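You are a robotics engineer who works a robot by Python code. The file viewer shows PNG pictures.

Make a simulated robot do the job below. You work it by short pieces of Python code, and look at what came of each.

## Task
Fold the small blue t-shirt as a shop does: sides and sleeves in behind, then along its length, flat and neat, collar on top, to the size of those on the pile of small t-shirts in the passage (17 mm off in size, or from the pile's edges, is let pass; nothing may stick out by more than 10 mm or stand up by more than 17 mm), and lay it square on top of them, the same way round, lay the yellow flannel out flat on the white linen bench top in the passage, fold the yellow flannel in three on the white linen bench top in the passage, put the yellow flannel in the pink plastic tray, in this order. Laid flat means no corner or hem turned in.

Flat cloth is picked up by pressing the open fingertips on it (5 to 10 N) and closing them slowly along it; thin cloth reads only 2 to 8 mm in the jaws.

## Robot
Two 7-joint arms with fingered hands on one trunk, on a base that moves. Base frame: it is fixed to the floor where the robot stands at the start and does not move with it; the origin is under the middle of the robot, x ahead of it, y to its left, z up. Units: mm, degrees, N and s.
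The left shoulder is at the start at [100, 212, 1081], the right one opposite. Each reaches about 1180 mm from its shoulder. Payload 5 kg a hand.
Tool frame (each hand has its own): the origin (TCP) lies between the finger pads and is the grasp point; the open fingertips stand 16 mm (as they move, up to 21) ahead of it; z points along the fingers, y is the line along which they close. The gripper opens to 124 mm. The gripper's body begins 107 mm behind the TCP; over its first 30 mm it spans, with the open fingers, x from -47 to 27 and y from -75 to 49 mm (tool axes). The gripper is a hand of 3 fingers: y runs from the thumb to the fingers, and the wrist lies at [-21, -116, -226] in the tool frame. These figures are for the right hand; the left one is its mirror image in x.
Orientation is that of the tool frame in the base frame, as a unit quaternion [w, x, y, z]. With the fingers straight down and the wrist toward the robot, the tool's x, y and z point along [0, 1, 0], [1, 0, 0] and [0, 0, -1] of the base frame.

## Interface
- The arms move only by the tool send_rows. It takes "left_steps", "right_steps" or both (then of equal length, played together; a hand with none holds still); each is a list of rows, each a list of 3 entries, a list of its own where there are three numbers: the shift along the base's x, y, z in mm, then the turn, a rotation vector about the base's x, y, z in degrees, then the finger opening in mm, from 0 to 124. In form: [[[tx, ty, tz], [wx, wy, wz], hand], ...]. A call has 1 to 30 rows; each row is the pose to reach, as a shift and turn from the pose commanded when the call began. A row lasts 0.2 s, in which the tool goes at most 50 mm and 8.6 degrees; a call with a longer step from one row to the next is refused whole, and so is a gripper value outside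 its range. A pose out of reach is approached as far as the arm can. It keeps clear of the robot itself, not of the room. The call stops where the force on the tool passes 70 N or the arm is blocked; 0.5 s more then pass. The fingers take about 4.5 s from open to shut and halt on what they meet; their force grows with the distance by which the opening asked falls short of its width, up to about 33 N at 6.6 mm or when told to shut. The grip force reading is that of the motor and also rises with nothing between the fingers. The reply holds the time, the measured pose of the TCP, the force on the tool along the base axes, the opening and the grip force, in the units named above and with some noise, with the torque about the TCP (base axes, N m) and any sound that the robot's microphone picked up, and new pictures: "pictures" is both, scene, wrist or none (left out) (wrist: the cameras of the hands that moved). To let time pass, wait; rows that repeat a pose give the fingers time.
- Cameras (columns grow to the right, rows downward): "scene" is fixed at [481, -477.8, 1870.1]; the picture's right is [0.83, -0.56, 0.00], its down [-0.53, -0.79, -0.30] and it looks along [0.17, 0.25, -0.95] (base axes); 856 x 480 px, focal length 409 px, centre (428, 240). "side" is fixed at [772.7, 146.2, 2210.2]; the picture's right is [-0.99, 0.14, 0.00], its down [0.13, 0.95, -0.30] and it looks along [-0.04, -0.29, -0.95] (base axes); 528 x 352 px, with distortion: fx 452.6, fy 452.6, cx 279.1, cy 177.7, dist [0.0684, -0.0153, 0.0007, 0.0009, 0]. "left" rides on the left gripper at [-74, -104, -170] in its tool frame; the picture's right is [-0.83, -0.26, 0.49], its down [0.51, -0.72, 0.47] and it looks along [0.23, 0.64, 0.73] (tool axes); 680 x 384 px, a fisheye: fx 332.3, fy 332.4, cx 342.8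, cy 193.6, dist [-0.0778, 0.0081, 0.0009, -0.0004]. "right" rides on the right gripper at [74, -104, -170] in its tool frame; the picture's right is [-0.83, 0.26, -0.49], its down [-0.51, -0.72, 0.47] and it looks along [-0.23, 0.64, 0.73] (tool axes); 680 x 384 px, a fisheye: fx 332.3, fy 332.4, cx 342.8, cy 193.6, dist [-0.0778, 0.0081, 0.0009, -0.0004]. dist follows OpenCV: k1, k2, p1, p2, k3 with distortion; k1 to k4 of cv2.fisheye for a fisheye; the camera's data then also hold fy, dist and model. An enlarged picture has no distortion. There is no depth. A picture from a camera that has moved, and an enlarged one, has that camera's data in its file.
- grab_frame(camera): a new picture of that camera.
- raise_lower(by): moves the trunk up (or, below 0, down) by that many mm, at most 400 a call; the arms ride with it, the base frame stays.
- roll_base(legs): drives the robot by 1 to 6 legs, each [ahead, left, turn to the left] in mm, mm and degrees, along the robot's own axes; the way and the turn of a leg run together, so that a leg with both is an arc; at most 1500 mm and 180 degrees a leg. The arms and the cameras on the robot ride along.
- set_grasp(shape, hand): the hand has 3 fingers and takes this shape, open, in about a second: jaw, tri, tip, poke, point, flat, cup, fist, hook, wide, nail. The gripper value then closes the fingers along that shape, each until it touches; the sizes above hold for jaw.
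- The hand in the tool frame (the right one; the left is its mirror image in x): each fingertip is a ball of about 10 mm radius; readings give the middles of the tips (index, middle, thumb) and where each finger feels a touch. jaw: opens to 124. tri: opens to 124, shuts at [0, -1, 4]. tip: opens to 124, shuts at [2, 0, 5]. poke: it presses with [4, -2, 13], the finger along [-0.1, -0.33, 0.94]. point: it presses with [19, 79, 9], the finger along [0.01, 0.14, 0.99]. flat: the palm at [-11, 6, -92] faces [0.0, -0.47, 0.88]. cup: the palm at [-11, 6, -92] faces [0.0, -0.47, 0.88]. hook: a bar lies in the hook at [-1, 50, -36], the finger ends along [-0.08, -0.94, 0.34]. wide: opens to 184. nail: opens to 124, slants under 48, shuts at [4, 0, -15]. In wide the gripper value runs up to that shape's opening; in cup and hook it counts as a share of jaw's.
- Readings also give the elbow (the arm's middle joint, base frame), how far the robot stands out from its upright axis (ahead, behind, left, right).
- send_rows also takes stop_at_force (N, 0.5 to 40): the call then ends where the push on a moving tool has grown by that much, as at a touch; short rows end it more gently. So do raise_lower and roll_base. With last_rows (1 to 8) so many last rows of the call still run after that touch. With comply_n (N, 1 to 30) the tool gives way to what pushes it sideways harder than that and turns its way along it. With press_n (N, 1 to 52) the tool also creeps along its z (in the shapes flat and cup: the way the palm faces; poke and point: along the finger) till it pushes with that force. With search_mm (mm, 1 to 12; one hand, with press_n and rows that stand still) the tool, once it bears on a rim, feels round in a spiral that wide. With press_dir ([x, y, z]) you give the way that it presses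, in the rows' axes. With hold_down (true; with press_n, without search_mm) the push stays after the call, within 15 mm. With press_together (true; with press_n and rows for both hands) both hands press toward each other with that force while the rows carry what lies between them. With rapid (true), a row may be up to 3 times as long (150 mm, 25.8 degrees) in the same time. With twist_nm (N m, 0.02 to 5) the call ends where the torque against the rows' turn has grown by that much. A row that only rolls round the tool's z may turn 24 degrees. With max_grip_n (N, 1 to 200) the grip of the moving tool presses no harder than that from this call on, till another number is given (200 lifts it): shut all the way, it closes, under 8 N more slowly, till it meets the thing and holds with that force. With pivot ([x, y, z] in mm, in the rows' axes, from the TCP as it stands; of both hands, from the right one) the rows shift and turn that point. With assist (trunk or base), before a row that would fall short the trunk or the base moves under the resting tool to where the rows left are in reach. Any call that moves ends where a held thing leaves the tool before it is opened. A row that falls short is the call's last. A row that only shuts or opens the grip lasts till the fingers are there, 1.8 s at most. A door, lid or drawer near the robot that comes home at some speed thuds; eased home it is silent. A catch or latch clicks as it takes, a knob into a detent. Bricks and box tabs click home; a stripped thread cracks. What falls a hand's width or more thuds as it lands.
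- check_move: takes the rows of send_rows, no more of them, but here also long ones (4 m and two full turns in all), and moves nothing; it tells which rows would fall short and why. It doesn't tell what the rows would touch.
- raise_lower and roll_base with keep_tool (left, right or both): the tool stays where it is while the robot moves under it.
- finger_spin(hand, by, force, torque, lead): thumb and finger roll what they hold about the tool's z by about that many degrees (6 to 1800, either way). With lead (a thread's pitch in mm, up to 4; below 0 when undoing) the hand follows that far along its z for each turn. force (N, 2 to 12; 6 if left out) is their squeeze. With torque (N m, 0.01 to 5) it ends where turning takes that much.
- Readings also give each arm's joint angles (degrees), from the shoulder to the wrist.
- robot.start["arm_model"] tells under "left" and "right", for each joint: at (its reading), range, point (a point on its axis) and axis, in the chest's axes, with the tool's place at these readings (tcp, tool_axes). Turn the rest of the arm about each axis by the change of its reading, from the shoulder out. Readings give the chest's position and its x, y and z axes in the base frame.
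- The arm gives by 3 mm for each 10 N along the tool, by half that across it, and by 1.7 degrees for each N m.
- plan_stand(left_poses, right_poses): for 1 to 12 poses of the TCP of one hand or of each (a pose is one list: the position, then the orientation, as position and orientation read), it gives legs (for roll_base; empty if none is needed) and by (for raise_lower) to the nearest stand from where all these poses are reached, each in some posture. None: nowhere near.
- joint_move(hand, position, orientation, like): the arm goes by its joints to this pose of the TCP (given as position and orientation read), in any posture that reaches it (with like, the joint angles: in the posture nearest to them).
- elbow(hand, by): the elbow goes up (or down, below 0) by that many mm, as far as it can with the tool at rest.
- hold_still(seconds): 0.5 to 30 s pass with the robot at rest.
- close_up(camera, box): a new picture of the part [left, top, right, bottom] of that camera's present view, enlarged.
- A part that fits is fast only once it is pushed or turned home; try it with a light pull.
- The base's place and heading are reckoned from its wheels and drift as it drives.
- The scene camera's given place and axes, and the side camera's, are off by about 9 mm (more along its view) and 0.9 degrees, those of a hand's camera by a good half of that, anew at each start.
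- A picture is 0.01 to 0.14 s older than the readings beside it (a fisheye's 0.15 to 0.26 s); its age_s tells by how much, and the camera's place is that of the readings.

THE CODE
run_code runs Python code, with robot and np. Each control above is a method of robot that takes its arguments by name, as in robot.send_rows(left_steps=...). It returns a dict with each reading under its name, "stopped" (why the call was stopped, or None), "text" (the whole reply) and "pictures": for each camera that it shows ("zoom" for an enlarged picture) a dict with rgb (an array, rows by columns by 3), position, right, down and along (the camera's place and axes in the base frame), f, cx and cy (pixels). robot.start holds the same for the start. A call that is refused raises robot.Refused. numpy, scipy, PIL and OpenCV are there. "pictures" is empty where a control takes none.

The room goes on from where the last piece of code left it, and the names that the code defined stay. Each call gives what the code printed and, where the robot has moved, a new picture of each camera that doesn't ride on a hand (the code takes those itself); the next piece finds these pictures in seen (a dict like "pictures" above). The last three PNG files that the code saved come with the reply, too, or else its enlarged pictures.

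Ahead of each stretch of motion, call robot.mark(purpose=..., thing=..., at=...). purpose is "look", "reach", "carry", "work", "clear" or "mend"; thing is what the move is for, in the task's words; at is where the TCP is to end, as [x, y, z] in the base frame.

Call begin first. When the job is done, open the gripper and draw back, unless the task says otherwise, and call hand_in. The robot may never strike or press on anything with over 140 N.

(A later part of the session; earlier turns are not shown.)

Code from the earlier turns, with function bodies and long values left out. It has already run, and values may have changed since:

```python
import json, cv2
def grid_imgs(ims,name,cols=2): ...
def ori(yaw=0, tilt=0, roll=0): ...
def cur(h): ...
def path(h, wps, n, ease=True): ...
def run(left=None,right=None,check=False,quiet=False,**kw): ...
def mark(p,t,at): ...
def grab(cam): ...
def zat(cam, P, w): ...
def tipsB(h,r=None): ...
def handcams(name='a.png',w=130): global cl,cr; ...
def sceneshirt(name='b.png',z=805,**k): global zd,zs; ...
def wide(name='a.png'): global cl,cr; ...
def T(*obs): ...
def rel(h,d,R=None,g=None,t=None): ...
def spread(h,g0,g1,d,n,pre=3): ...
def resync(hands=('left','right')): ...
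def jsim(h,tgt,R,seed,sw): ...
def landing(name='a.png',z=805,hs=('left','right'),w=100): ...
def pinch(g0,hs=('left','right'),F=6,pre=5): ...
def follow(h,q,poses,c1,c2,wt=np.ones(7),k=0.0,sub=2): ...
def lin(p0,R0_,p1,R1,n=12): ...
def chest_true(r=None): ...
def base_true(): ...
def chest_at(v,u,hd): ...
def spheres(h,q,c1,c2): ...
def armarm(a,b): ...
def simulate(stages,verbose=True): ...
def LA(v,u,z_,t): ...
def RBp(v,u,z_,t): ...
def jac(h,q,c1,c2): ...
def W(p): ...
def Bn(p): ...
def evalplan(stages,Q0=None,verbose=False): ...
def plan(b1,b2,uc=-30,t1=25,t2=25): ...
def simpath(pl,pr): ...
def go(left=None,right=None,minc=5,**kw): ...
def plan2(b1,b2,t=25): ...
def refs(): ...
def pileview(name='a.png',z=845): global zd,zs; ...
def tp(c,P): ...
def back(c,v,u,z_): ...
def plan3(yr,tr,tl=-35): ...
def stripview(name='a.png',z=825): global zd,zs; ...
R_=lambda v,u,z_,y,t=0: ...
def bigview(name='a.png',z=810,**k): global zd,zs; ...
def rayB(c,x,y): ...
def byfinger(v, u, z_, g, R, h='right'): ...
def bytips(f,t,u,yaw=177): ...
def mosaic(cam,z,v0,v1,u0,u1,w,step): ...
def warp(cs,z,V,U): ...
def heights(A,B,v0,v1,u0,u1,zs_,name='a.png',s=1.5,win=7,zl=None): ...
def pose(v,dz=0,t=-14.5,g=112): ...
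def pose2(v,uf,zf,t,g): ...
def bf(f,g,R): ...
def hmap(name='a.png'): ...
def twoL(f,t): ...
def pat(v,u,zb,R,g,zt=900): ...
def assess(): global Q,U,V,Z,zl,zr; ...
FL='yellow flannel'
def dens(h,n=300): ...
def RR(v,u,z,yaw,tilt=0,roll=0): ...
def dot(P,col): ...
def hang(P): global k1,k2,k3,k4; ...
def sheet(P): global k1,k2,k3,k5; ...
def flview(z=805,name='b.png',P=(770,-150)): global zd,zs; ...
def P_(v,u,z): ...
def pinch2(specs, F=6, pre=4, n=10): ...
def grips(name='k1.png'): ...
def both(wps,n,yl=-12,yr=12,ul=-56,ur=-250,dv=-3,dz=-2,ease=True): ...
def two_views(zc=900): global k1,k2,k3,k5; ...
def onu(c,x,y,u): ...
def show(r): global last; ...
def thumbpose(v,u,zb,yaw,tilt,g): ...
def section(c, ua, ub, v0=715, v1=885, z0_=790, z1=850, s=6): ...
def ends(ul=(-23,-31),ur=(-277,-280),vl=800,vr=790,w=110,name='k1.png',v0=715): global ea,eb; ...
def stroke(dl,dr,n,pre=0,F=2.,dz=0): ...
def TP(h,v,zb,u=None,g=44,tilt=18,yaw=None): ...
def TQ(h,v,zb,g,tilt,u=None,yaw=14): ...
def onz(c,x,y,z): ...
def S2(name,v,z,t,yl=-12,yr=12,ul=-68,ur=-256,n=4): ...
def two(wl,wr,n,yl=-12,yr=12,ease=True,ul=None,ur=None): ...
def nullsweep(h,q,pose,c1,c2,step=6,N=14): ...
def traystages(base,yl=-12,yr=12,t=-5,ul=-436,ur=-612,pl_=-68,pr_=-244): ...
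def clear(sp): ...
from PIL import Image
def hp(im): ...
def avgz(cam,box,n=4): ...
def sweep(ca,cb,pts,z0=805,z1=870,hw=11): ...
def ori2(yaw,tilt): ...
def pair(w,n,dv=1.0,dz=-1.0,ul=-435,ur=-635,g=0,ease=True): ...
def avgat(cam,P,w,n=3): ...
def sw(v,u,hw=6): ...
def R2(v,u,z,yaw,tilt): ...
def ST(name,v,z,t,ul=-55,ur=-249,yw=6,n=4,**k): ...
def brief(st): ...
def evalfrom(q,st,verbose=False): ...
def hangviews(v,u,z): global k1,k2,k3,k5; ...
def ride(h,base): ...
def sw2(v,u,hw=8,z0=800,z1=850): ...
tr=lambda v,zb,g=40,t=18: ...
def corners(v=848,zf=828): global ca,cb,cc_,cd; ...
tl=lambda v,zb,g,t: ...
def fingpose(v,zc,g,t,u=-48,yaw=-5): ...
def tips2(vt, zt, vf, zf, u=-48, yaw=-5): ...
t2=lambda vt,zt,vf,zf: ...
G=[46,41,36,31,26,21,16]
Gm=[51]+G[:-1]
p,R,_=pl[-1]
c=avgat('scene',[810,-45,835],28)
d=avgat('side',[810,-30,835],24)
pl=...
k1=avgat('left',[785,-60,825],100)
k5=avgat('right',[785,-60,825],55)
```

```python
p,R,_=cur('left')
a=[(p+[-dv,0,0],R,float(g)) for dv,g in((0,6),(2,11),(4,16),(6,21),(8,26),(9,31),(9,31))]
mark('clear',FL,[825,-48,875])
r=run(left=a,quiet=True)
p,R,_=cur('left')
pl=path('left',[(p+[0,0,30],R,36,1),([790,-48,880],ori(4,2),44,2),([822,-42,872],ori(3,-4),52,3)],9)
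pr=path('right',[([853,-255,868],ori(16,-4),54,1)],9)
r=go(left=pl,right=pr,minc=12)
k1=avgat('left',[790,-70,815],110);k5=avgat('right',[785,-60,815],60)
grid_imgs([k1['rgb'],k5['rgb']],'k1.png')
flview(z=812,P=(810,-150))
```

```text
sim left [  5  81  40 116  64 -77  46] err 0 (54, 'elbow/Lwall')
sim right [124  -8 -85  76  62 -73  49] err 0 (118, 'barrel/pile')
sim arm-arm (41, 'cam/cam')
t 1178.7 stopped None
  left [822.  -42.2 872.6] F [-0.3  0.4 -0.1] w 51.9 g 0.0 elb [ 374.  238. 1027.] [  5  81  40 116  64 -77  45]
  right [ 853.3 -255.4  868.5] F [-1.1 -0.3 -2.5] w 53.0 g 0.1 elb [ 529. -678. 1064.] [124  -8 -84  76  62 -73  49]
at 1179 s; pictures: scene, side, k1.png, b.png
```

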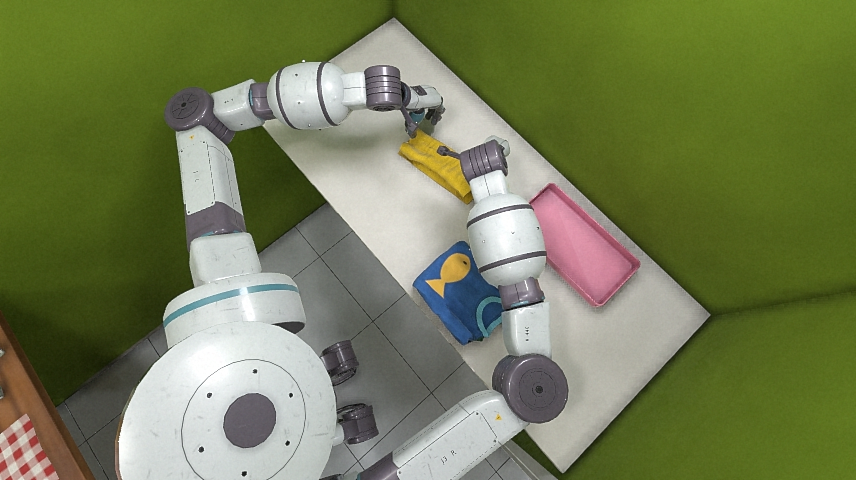

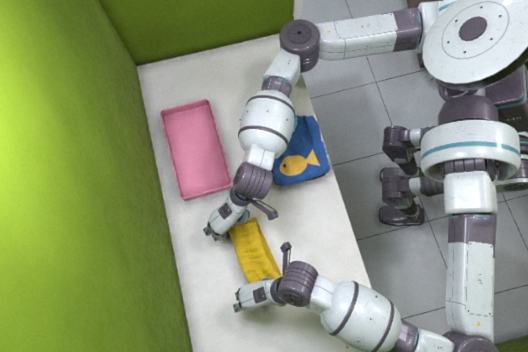

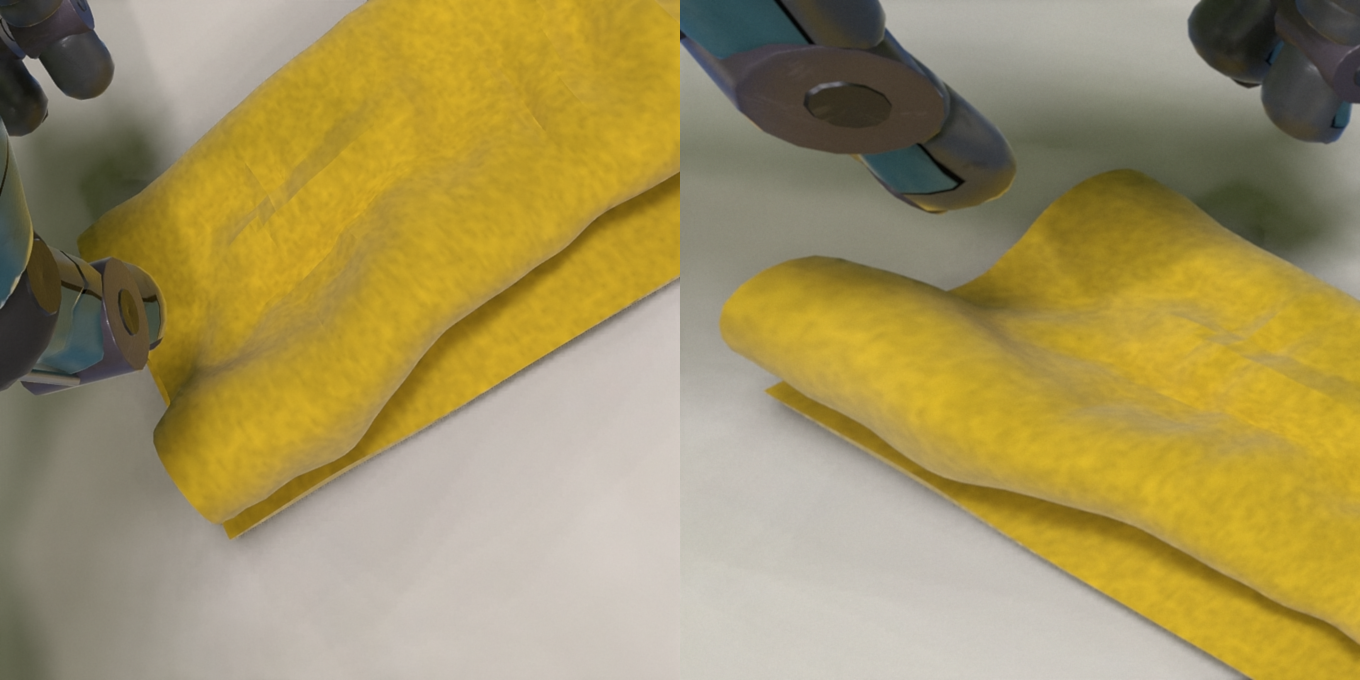

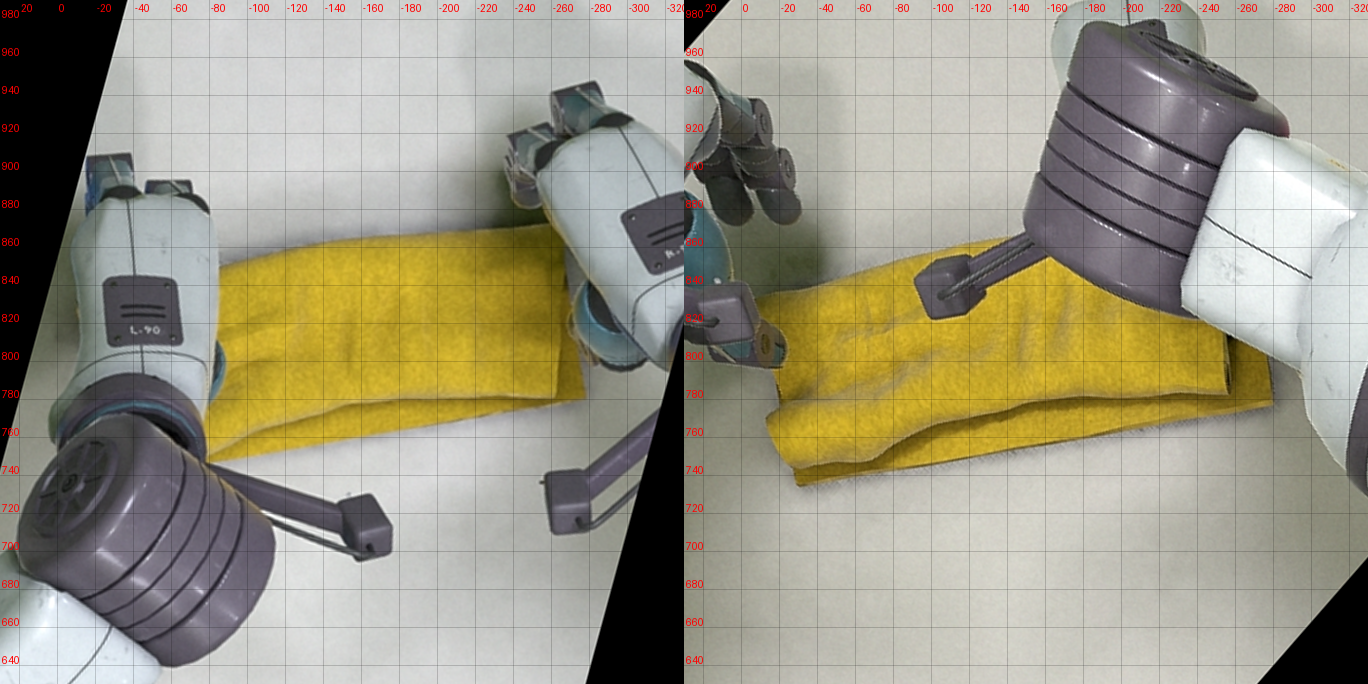

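```python
tl2=lambda vt,zt,vf,zf:tips2(vt,zt,vf,zf,u=-48,yaw=0)
tr2=lambda vt,zt,vf,zf:tips2(vt,zt,vf,zf,u=-231,yaw=10)
pl=path('left',[(*tl2(724,866,790,862),1.5),(*tl2(722,823,788,819),2.6)],10)
pr=path('right',[(*tr2(768,858,824,858),1.5),(*tr2(763,818,819,820),2.6)],10)
mark('mend',FL,pl[-1][0])
r=go(left=pl,right=pr,minc=12)
print(tipsB('left').round(), tipsB('right').round())
k1=avgat('left',[795,-225,815],60);k5=avgat('right',[765,-55,820],50)
grid_imgs([k1['rgb'],k5['rgb']],'k1.png')
```

```text
sim left [  2  70  42 126  58 -80  42] err 0 (54, 'elbow/Lwall')
sim right [121  -6 -89  90  49 -76  70] err 0 (77, 'barrel/pile')
sim arm-arm (9, 'cam/cam')
t 1181.1 stopped None
  left [755.3 -48.4 825.7] F [-0.3  0.3 -0.1] w 46.9 g 0.0 elb [316. 241. 953.] [  2  70  43 126  58 -79  43]
  right [ 791.  -230.8  824.2] F [-1.4 -0.1 -0.7] w 36.5 g 0.2 elb [ 525. -690. 1041.] [121  -6 -90  90  49 -76  70]
[[787. -56. 819.]
 [788. -32. 819.]
 [721. -48. 825.]] [[ 816. -217.  820.]
 [ 821. -241.  821.]
 [ 763. -236.  820.]]
at 1181 s; pictures: scene, side, k1.png
```

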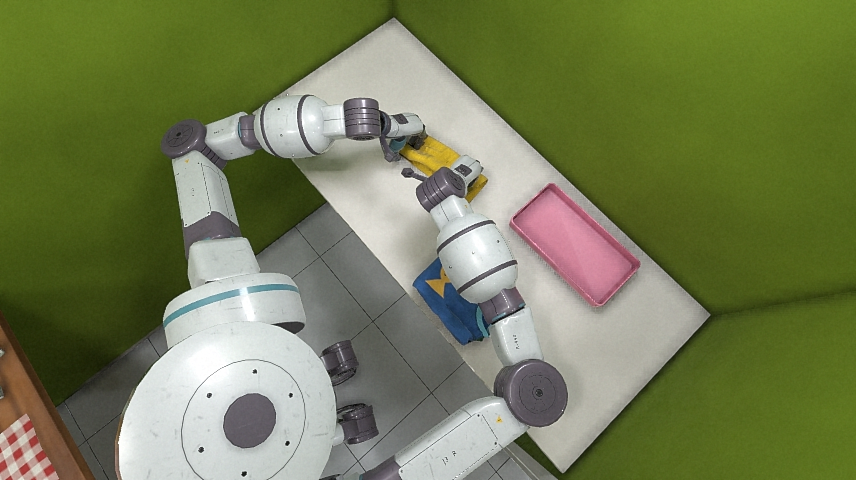

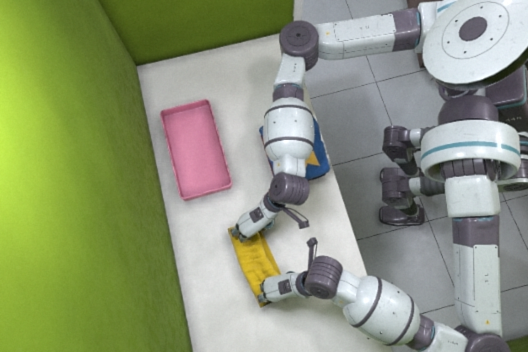

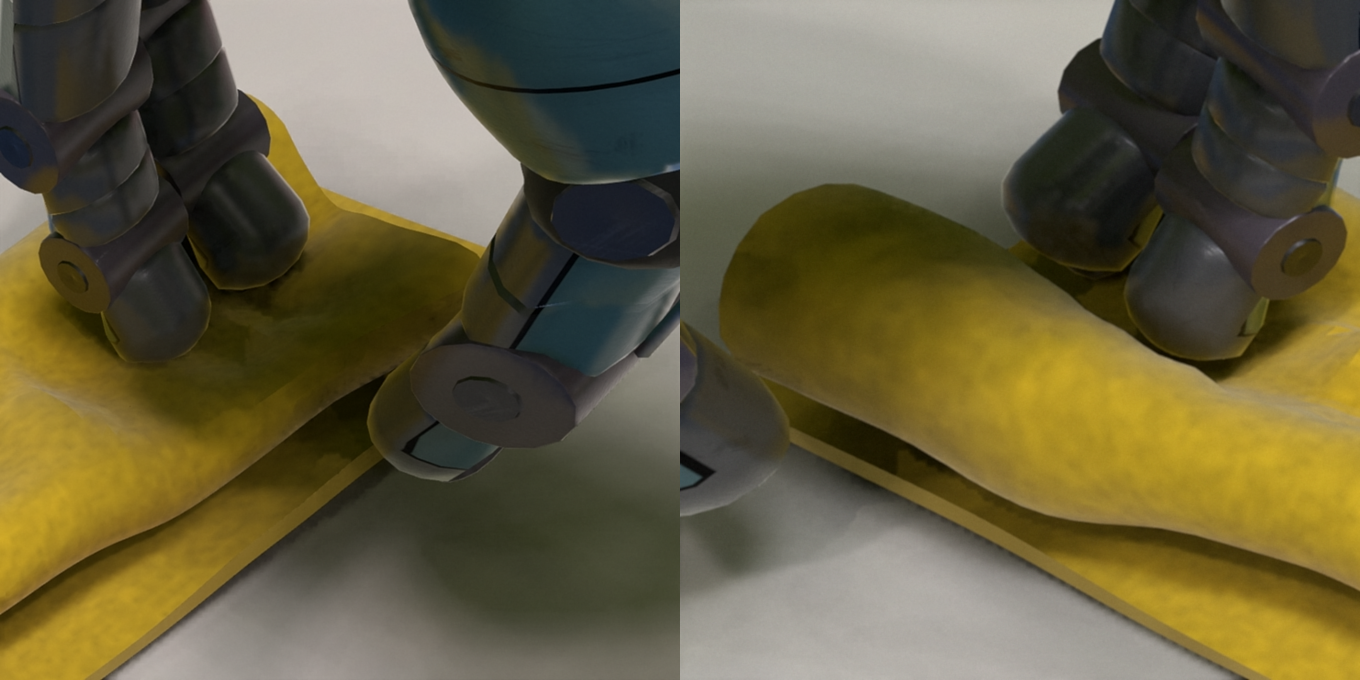

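```python
import inspect
print(cur('left'),cur('right'))
flview()
```

```text
(array([755.28397406, -48.44417955, 825.7       ]), Rotation.from_matrix(array([[-0.12533323,  0.99029764, -0.06001804],
                            [ 0.9921147 ,  0.12510369, -0.00758204],
                            [ 0.        , -0.06049506, -0.9981685 ]])), 46.12110101926616) (array([ 791.01547874, -230.76014038,  824.2       ]), Rotation.from_matrix(array([[-0.29570805,  0.95466971,  0.03409535],
                            [ 0.95527836,  0.29551964,  0.01055427],
                            [ 0.        ,  0.03569153, -0.99936285]])), 36.0357029044876)
at 1181 s; pictures: b.png
```

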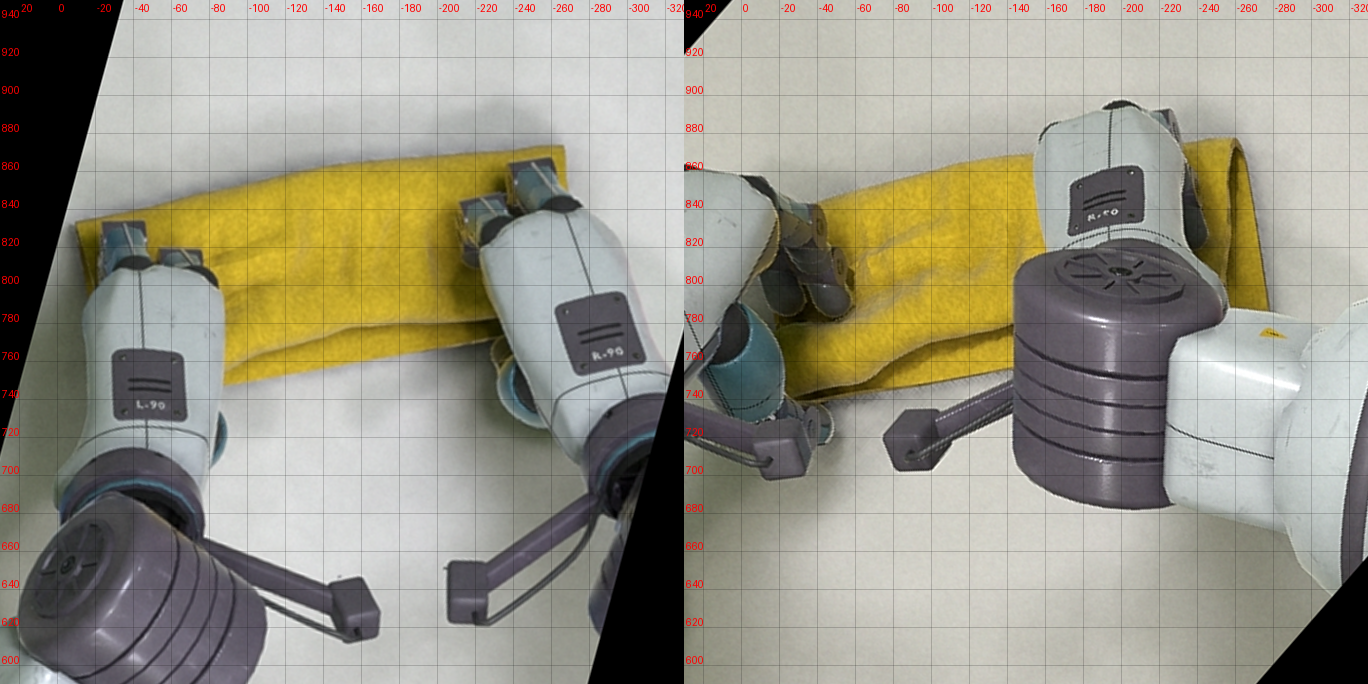

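```python
print(tipsB('left').round(0),tipsB('right').round(0))
a=zat('left',[755,-48,812],110);b=zat('right',[791,-231,812],110)
grid_imgs([Image.fromarray(a['rgb']),Image.fromarray(b['rgb'])],'a.png') if 'Image' in globals() else None
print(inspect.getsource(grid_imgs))
```

```text
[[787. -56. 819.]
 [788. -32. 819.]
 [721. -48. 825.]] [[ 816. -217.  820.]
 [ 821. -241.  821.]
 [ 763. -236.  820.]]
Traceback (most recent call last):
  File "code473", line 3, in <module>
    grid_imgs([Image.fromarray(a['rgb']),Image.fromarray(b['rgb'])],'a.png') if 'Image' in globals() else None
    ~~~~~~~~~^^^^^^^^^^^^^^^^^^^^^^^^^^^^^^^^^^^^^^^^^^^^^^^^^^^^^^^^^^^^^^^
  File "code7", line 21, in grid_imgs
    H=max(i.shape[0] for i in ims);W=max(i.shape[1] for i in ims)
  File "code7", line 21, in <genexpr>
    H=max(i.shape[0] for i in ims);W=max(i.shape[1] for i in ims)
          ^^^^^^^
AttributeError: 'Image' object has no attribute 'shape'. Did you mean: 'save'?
at 1181 s; pictures: 3647_zoom.png, 3649_zoom.png
```

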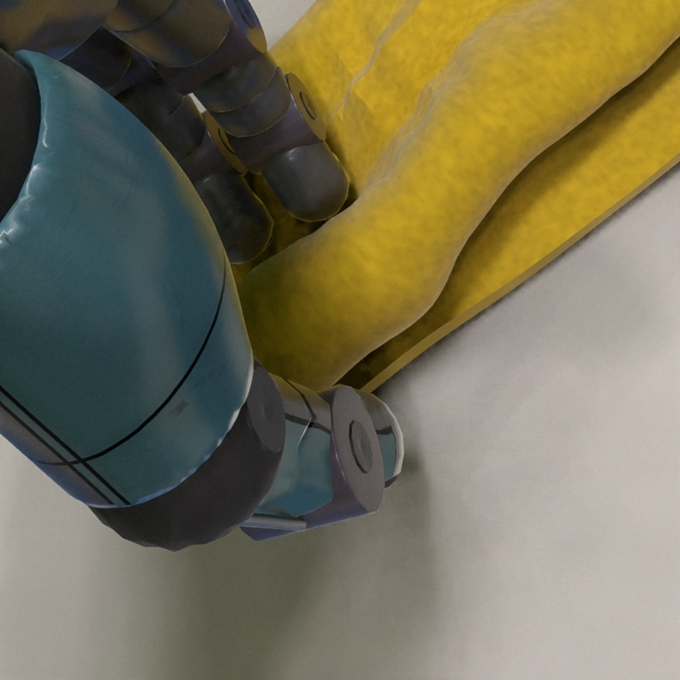

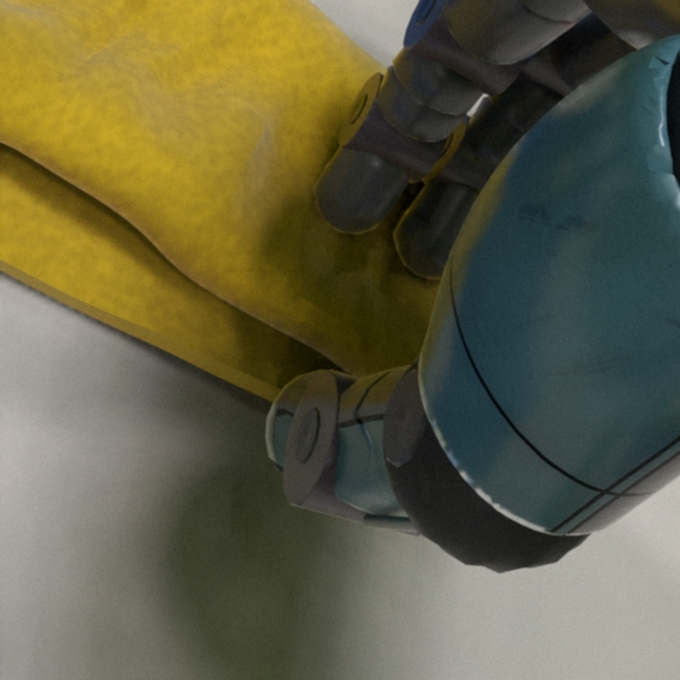

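```python
mark('mend',FL,[778,-48,830])
L=[];R_=[]
n=9
for k in range(1,n+1):
    s=k/n
    vt=721.3+(767.5-721.3)*s; zt=np.interp(s,[0,0.35,0.7,1],[825,820,819,821]); zf=np.interp(s,[0,0.7,1],[819,819,821])
    L.append(tl2(vt,zt,787.5,zf))
    vt=763+(799-763)*s; zt=np.interp(s,[0,0.3,0.7,1],[820,819,819,821]); zf=np.interp(s,[0,0.7,1],[820,820,821])
    R_.append(tr2(vt,zt,819,zf))
L=[(p,R,max(g,0)) for p,R,g in L];R_=[(p,R,max(g,0)) for p,R,g in R_]
for q in (L,R_):
    p,R,g=q[-1]
    q+= [(p+np.array([0,0,1.]),R,0.),(p+np.array([0,0,3.]),R,0.),(p+np.array([0,0,6.]),R,0.)]
for a,b in zip(L,R_): print(a[0].round(1),round(a[2],1),b[0].round(1),round(b[2],1))
r=go(left=L,right=R_)
a=zat('left',[778,-48,822],110);b=zat('right',[809,-231,822],110)
grid_imgs([a['rgb'],b['rgb']],'a.png')
```

```text
[757.3 -48.  825.7] 41.2 [ 793.  -231.   824.3] 32.0
[759.8 -48.  824.9] 36.0 [ 794.9 -231.   824.1] 28.0
[762.2 -48.  824.1] 30.8 [ 796.9 -231.   824. ] 24.0
[764.7 -48.  823.9] 25.7 [ 798.9 -231.   824. ] 20.0
[767.3 -48.  823.7] 20.5 [ 800.9 -231.   824. ] 16.0
[769.8 -48.  823.5] 15.4 [ 802.9 -231.   824. ] 12.0
[772.4 -48.  824. ] 10.3 [ 804.9 -231.   824.4] 8.0
[774.9 -48.  824.8] 5.1 [ 806.9 -231.   824.9] 4.0
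[777.5 -48.  825.5] 0.0 [ 809.  -231.   825.5] 0.0
[777.5 -48.  826.5] 0.0 [ 809.  -231.   826.5] 0.0
[777.5 -48.  828.5] 0.0 [ 809.  -231.   828.5] 0.0
[777.5 -48.  831.5] 0.0 [ 809.  -231.   831.5] 0.0
sim left [  2  71  42 125  56 -76  43] err 0 (54, 'elbow/Lwall')
sim right [122  -7 -88  86  52 -75  66] err 0 (79, 'barrel/pile')
sim arm-arm (8, 'cam/cam')
t 1184.0 stopped None
  left [777.8 -48.1 830.7] F [-0.5  0.3 -0.5] w 0.0 g 32.9 elb [322. 240. 957.] [  3  71  41 125  55 -76  43]
  right [ 808.4 -230.8  830.5] F [-1.5 -0.4 -1.5] w 4.0 g 32.8 elb [ 527. -682. 1047.] [122  -7 -89  86  52 -75  66]
at 1184 s; pictures: scene, side, a.png
```

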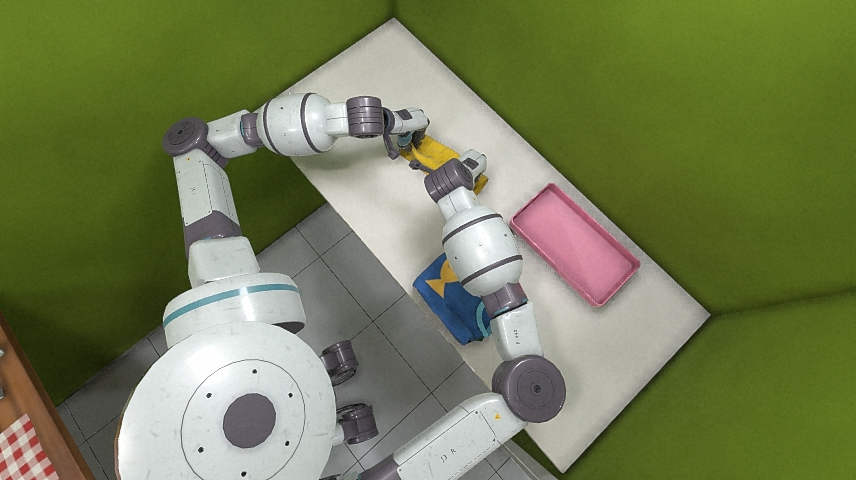

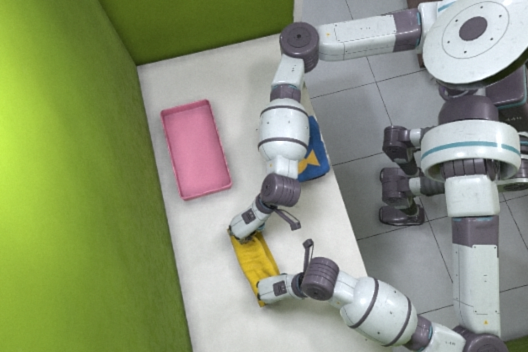

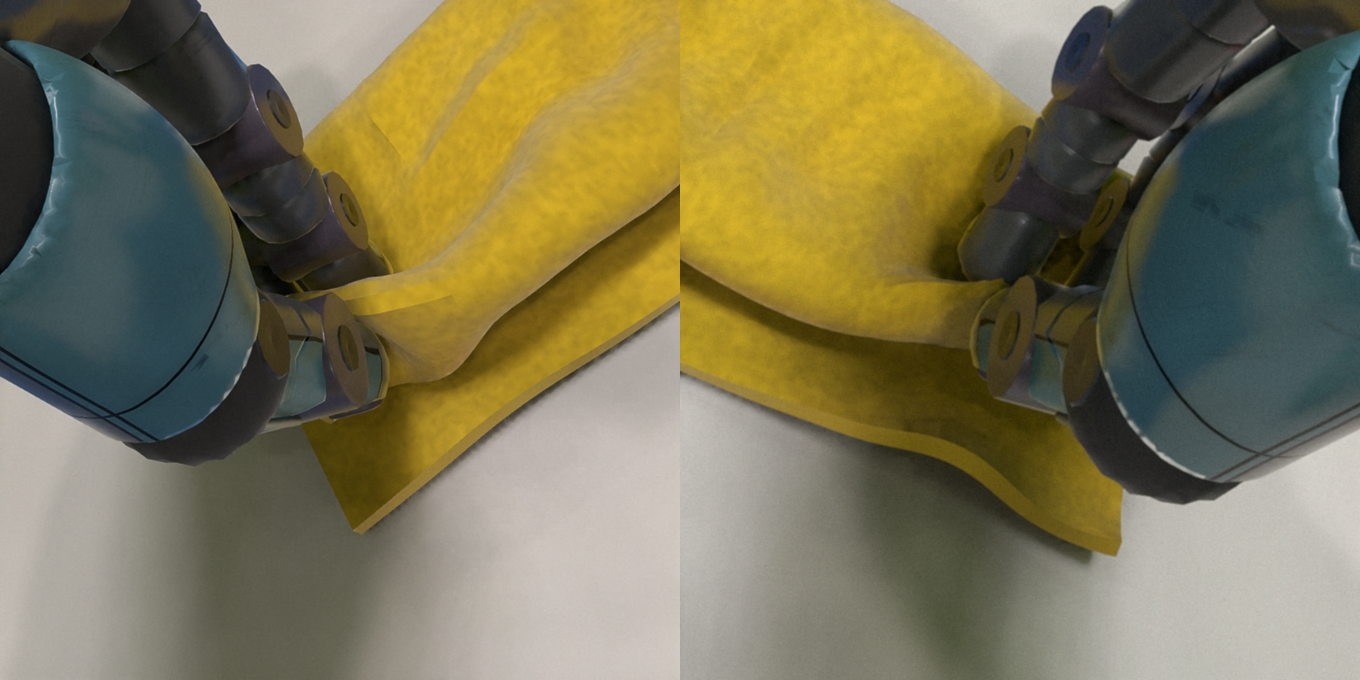

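```python
mark('mend',FL,[812,-42,893])
L=path('left',[([790,-46,862],ori(0,4),0,1),([812,-43,893],ori(0,6),0,2)],7)
R_=path('right',[([821,-232,862],ori(10,4),0,1),([843,-234,893],ori(10,6),0,2)],7)
r=go(left=L,right=R_)
a=zat('left',[800,-70,850],150);b=zat('right',[830,-210,850],150)
grid_imgs([a['rgb'],b['rgb']],'a.png')
flview(P=(800,-150))
```

```text
sim left [  5  74  44 123  56 -75  42] err 0 (55, 'elbow/Lwall')
sim right [125  -7 -86  84  50 -73  65] err 0 (91, 'barrel/pile')
sim arm-arm (10, 'cam/cam')
t 1186.0 stopped None
  left [811.5 -42.5 893.8] F [-0.2  0.1 -0.5] w 0.0 g 32.9 elb [339. 240. 976.] [  5  74  45 123  56 -75  42]
  right [ 843.1 -233.5  894. ] F [-1.4 -0.2 -1.5] w 0.0 g 32.6 elb [ 529. -682. 1080.] [126  -7 -87  84  51 -73  65]
at 1186 s; pictures: scene, side, a.png, b.png
```

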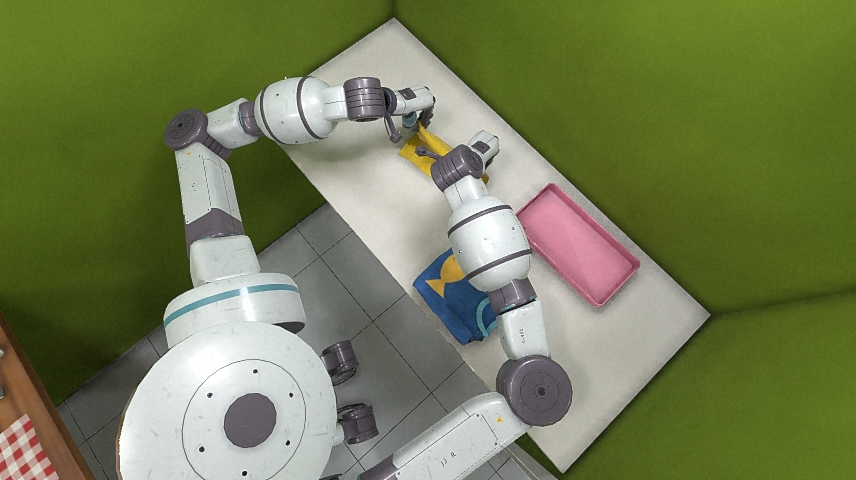

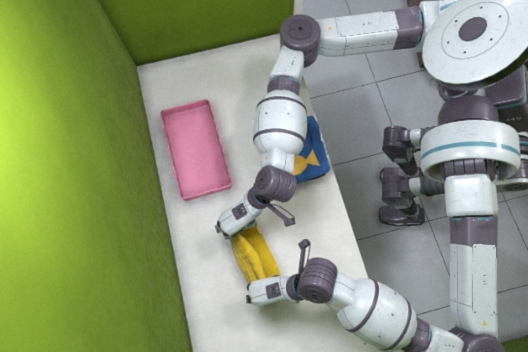

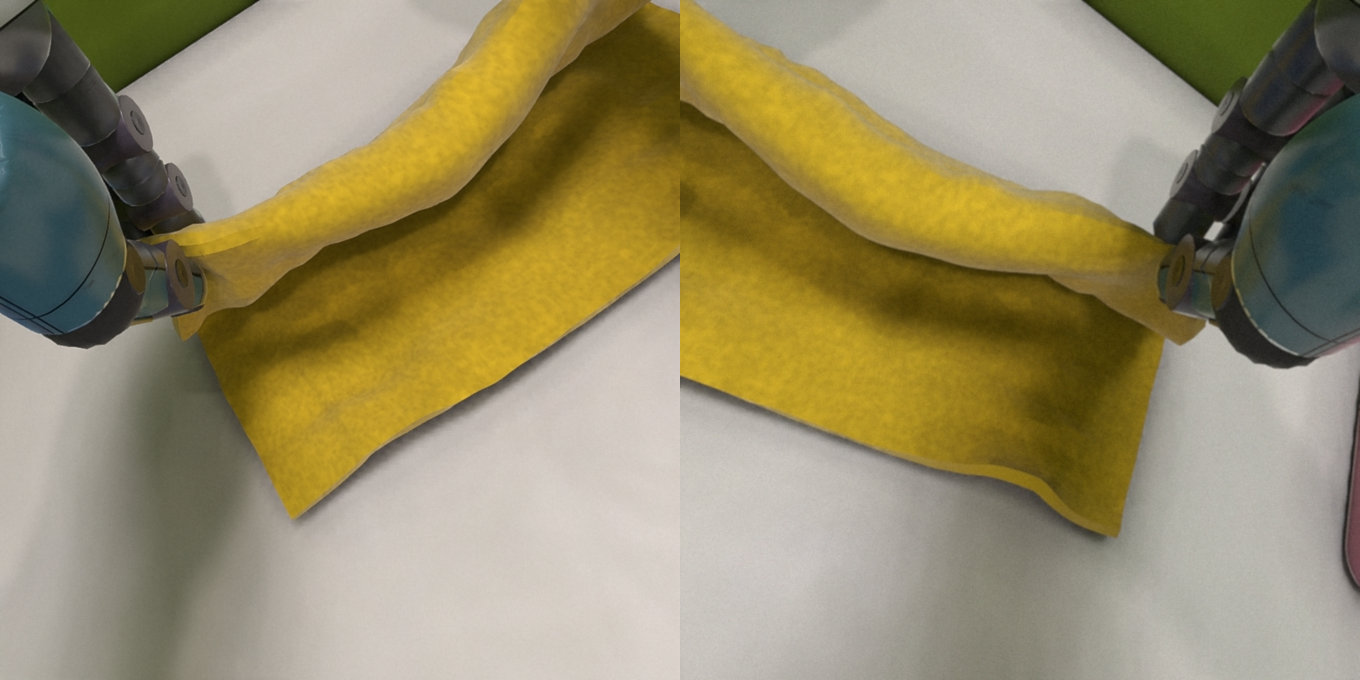

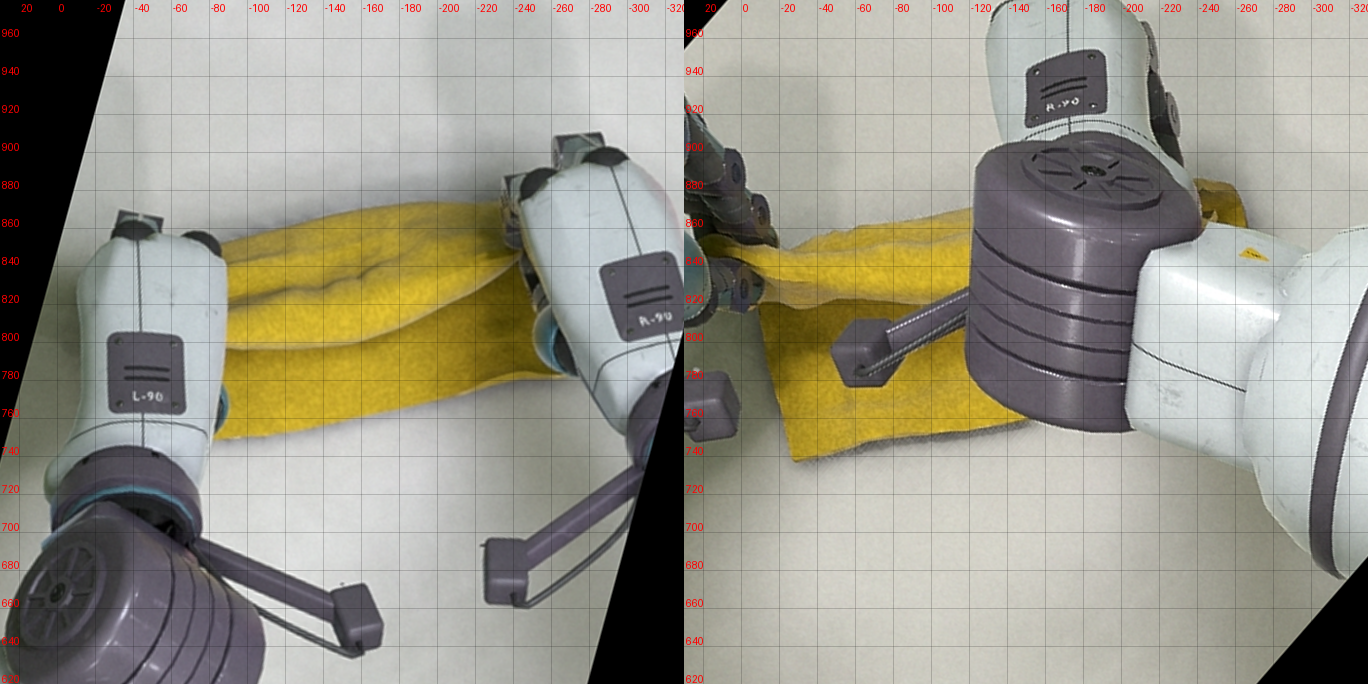

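```python
cl=grab('left');cr=grab('right')
import cv2
grid_imgs([cv2.resize(cl['rgb'],None,fx=1,fy=1),cr['rgb']],'a.png')
a=zat('right',[812,-42,860],60);b=zat('left',[843,-234,860],60)
grid_imgs([a['rgb'],b['rgb']],'b.png')
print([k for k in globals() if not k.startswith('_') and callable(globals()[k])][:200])
```

```text
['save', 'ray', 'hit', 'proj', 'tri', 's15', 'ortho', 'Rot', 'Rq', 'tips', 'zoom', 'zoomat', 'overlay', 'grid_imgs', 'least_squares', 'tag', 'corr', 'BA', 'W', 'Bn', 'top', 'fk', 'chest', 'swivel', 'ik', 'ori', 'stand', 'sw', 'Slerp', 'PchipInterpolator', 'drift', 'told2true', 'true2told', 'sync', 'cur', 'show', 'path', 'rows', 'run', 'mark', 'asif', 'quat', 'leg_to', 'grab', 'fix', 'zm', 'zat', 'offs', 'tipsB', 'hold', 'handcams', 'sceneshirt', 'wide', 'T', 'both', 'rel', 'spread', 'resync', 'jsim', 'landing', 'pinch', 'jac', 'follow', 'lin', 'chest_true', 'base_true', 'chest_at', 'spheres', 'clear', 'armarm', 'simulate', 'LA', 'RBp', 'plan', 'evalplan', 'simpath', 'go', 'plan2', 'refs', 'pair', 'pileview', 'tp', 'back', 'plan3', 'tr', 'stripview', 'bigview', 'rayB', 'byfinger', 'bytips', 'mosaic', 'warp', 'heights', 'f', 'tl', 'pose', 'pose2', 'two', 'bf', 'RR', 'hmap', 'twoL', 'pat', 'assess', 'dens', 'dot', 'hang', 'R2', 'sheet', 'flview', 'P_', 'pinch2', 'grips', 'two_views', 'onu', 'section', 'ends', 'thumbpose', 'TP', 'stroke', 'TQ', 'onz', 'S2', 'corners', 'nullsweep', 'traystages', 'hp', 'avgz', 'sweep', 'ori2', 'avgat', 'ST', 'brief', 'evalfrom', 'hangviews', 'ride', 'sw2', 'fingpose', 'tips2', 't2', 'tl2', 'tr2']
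at 1186 s; pictures: a.png, b.png
```

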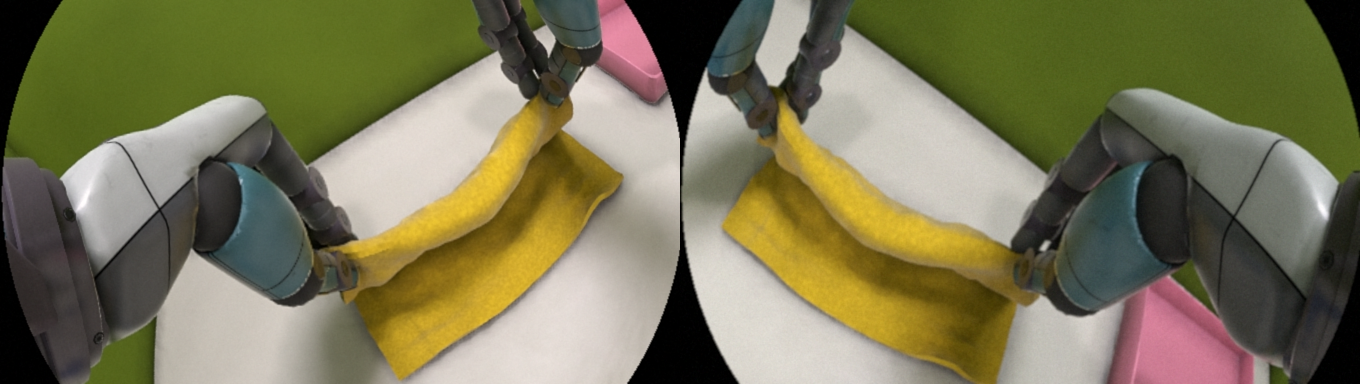

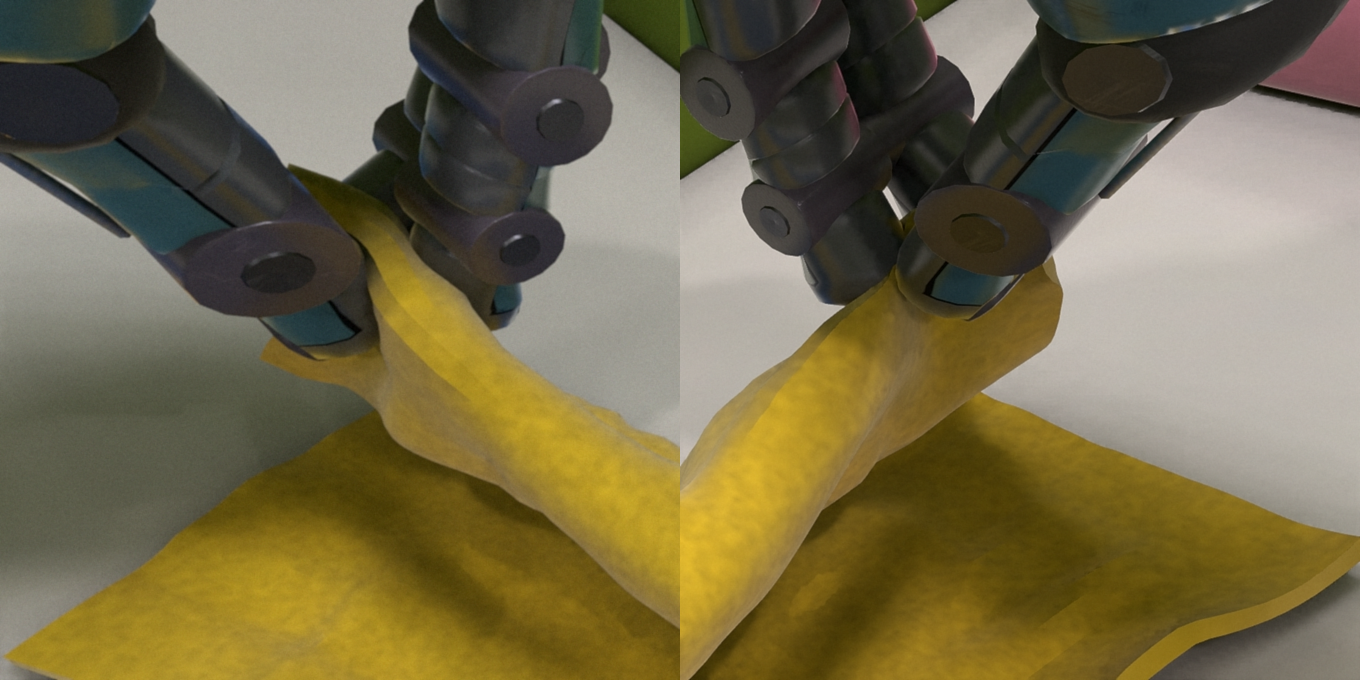

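```python
aR,bL=a,b
aL=zat('left',[812,-42,870],60);bR=zat('right',[843,-234,870],60)
grid_imgs([aL['rgb'],bR['rgb']],'a.png')
```

```text
at 1186 s; pictures: a.png
```

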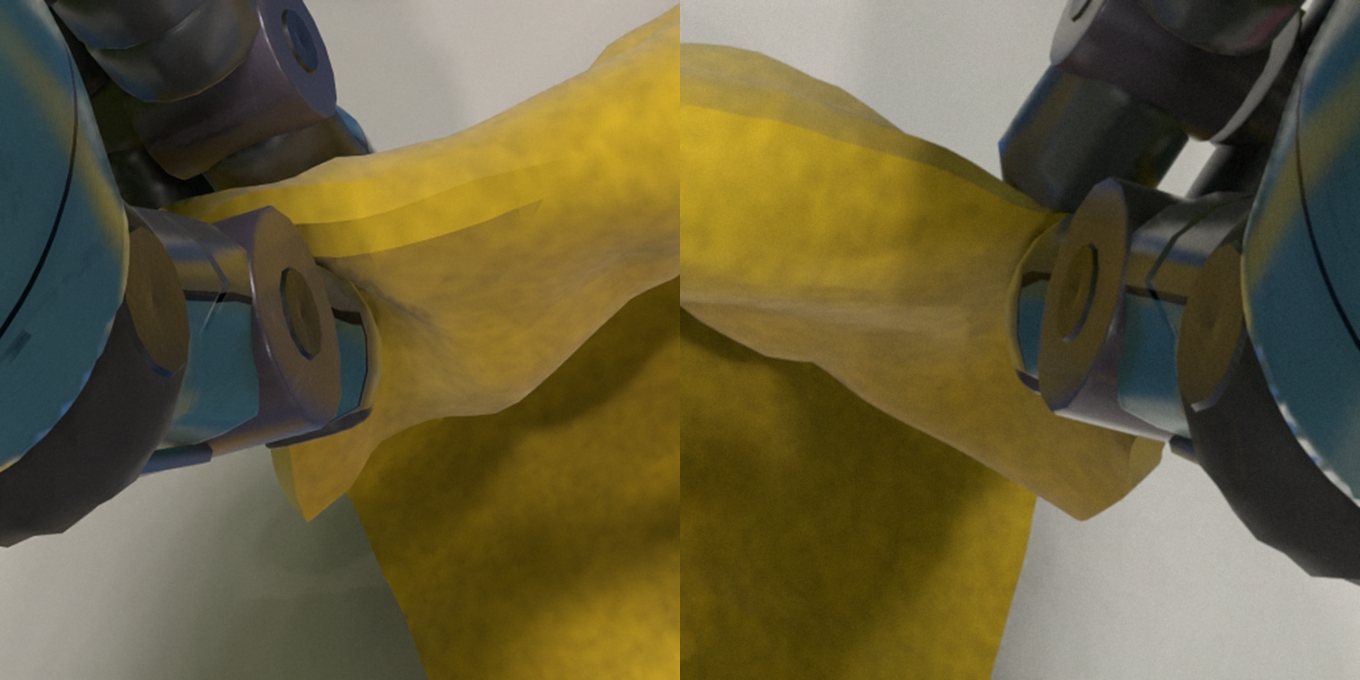

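```python
print('left end',T((aL,307,519),(aR,262,356)))
print('left end b',T((aL,497,413),(aR,388,435)))
print('right end',T((bR,1085-680,519),(bL,1050-680,345)))
print('right end b',T((bR,1162-680,455),(bL,1062-680,295)))
print('hem L',onz(aR,5,658,803),' hem R?',onz(bL,679,535,803))
zs=avgat('scene',[820,-120,860],70,4);zd=avgat('side',[820,-140,860],45,4)
Image.fromarray(zs['rgb']).save('a.png');Image.fromarray(zd['rgb']).resize((1056,704),Image.BICUBIC).save('b.png')
```

```text
left end (array([788.5, -33.1, 871.3]), [0.9, 0.9])
left end b (array([790.8, -59.1, 869.5]), [0.8, 0.8])
right end (array([ 843.2, -259.8,  847.3]), [1.5, 1.5])
right end b (array([ 846.1, -261.4,  861.1]), [0.9, 0.9])
hem L [734.8 -25.7 803. ]  hem R? [ 793.3 -286.5  803. ]
at 1186 s; pictures: a.png, b.png
```

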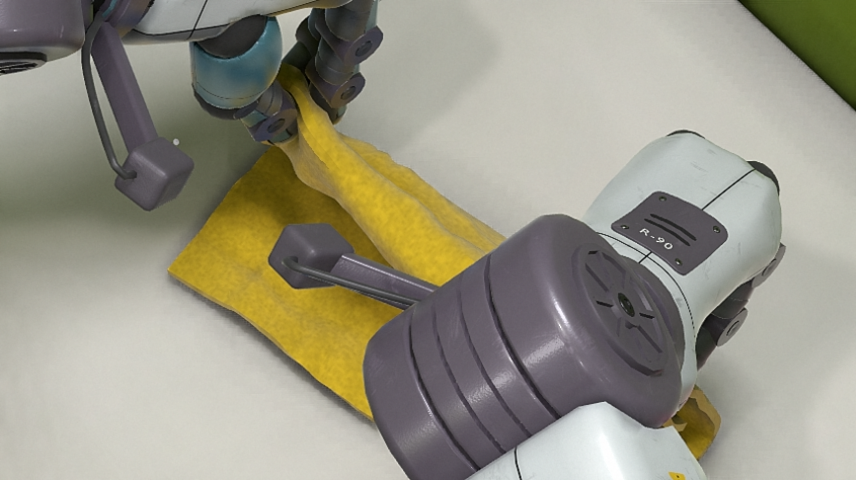

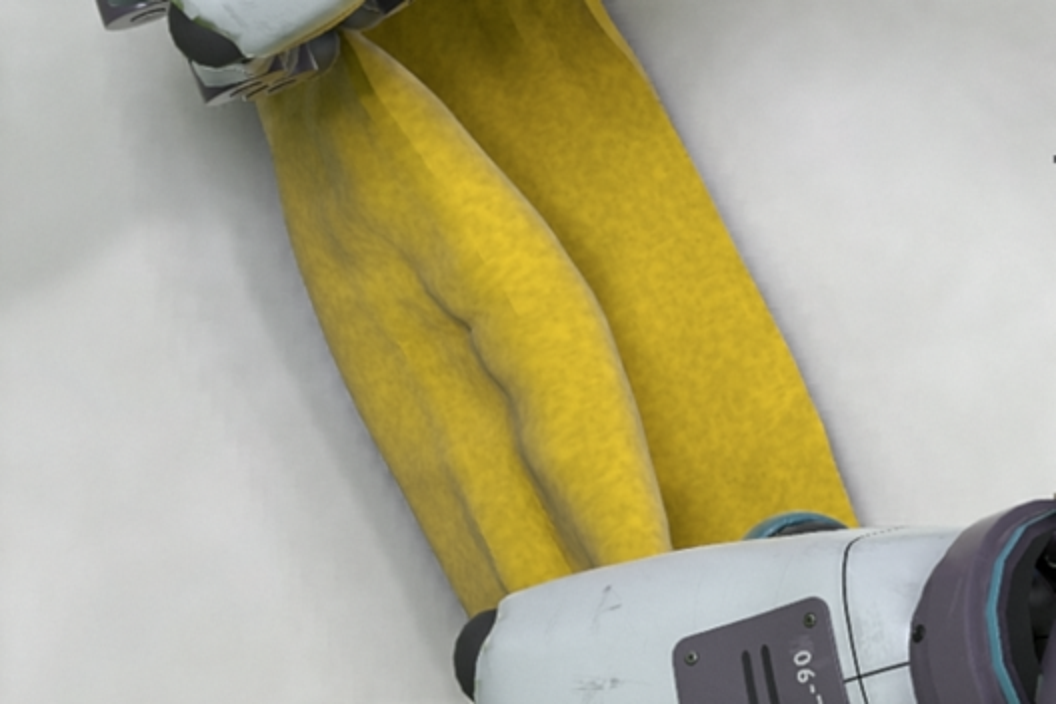

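```python
aL=zat('left',[745,-35,803],50);bR=zat('right',[790,-270,803],50);bL=zat('left',[790,-270,803],40);aR=zat('right',[745,-35,803],40)
grid_imgs([aL['rgb'],aR['rgb']],'a.png');grid_imgs([bL['rgb'],bR['rgb']],'b.png')
```

```text
at 1186 s; pictures: a.png, b.png
```

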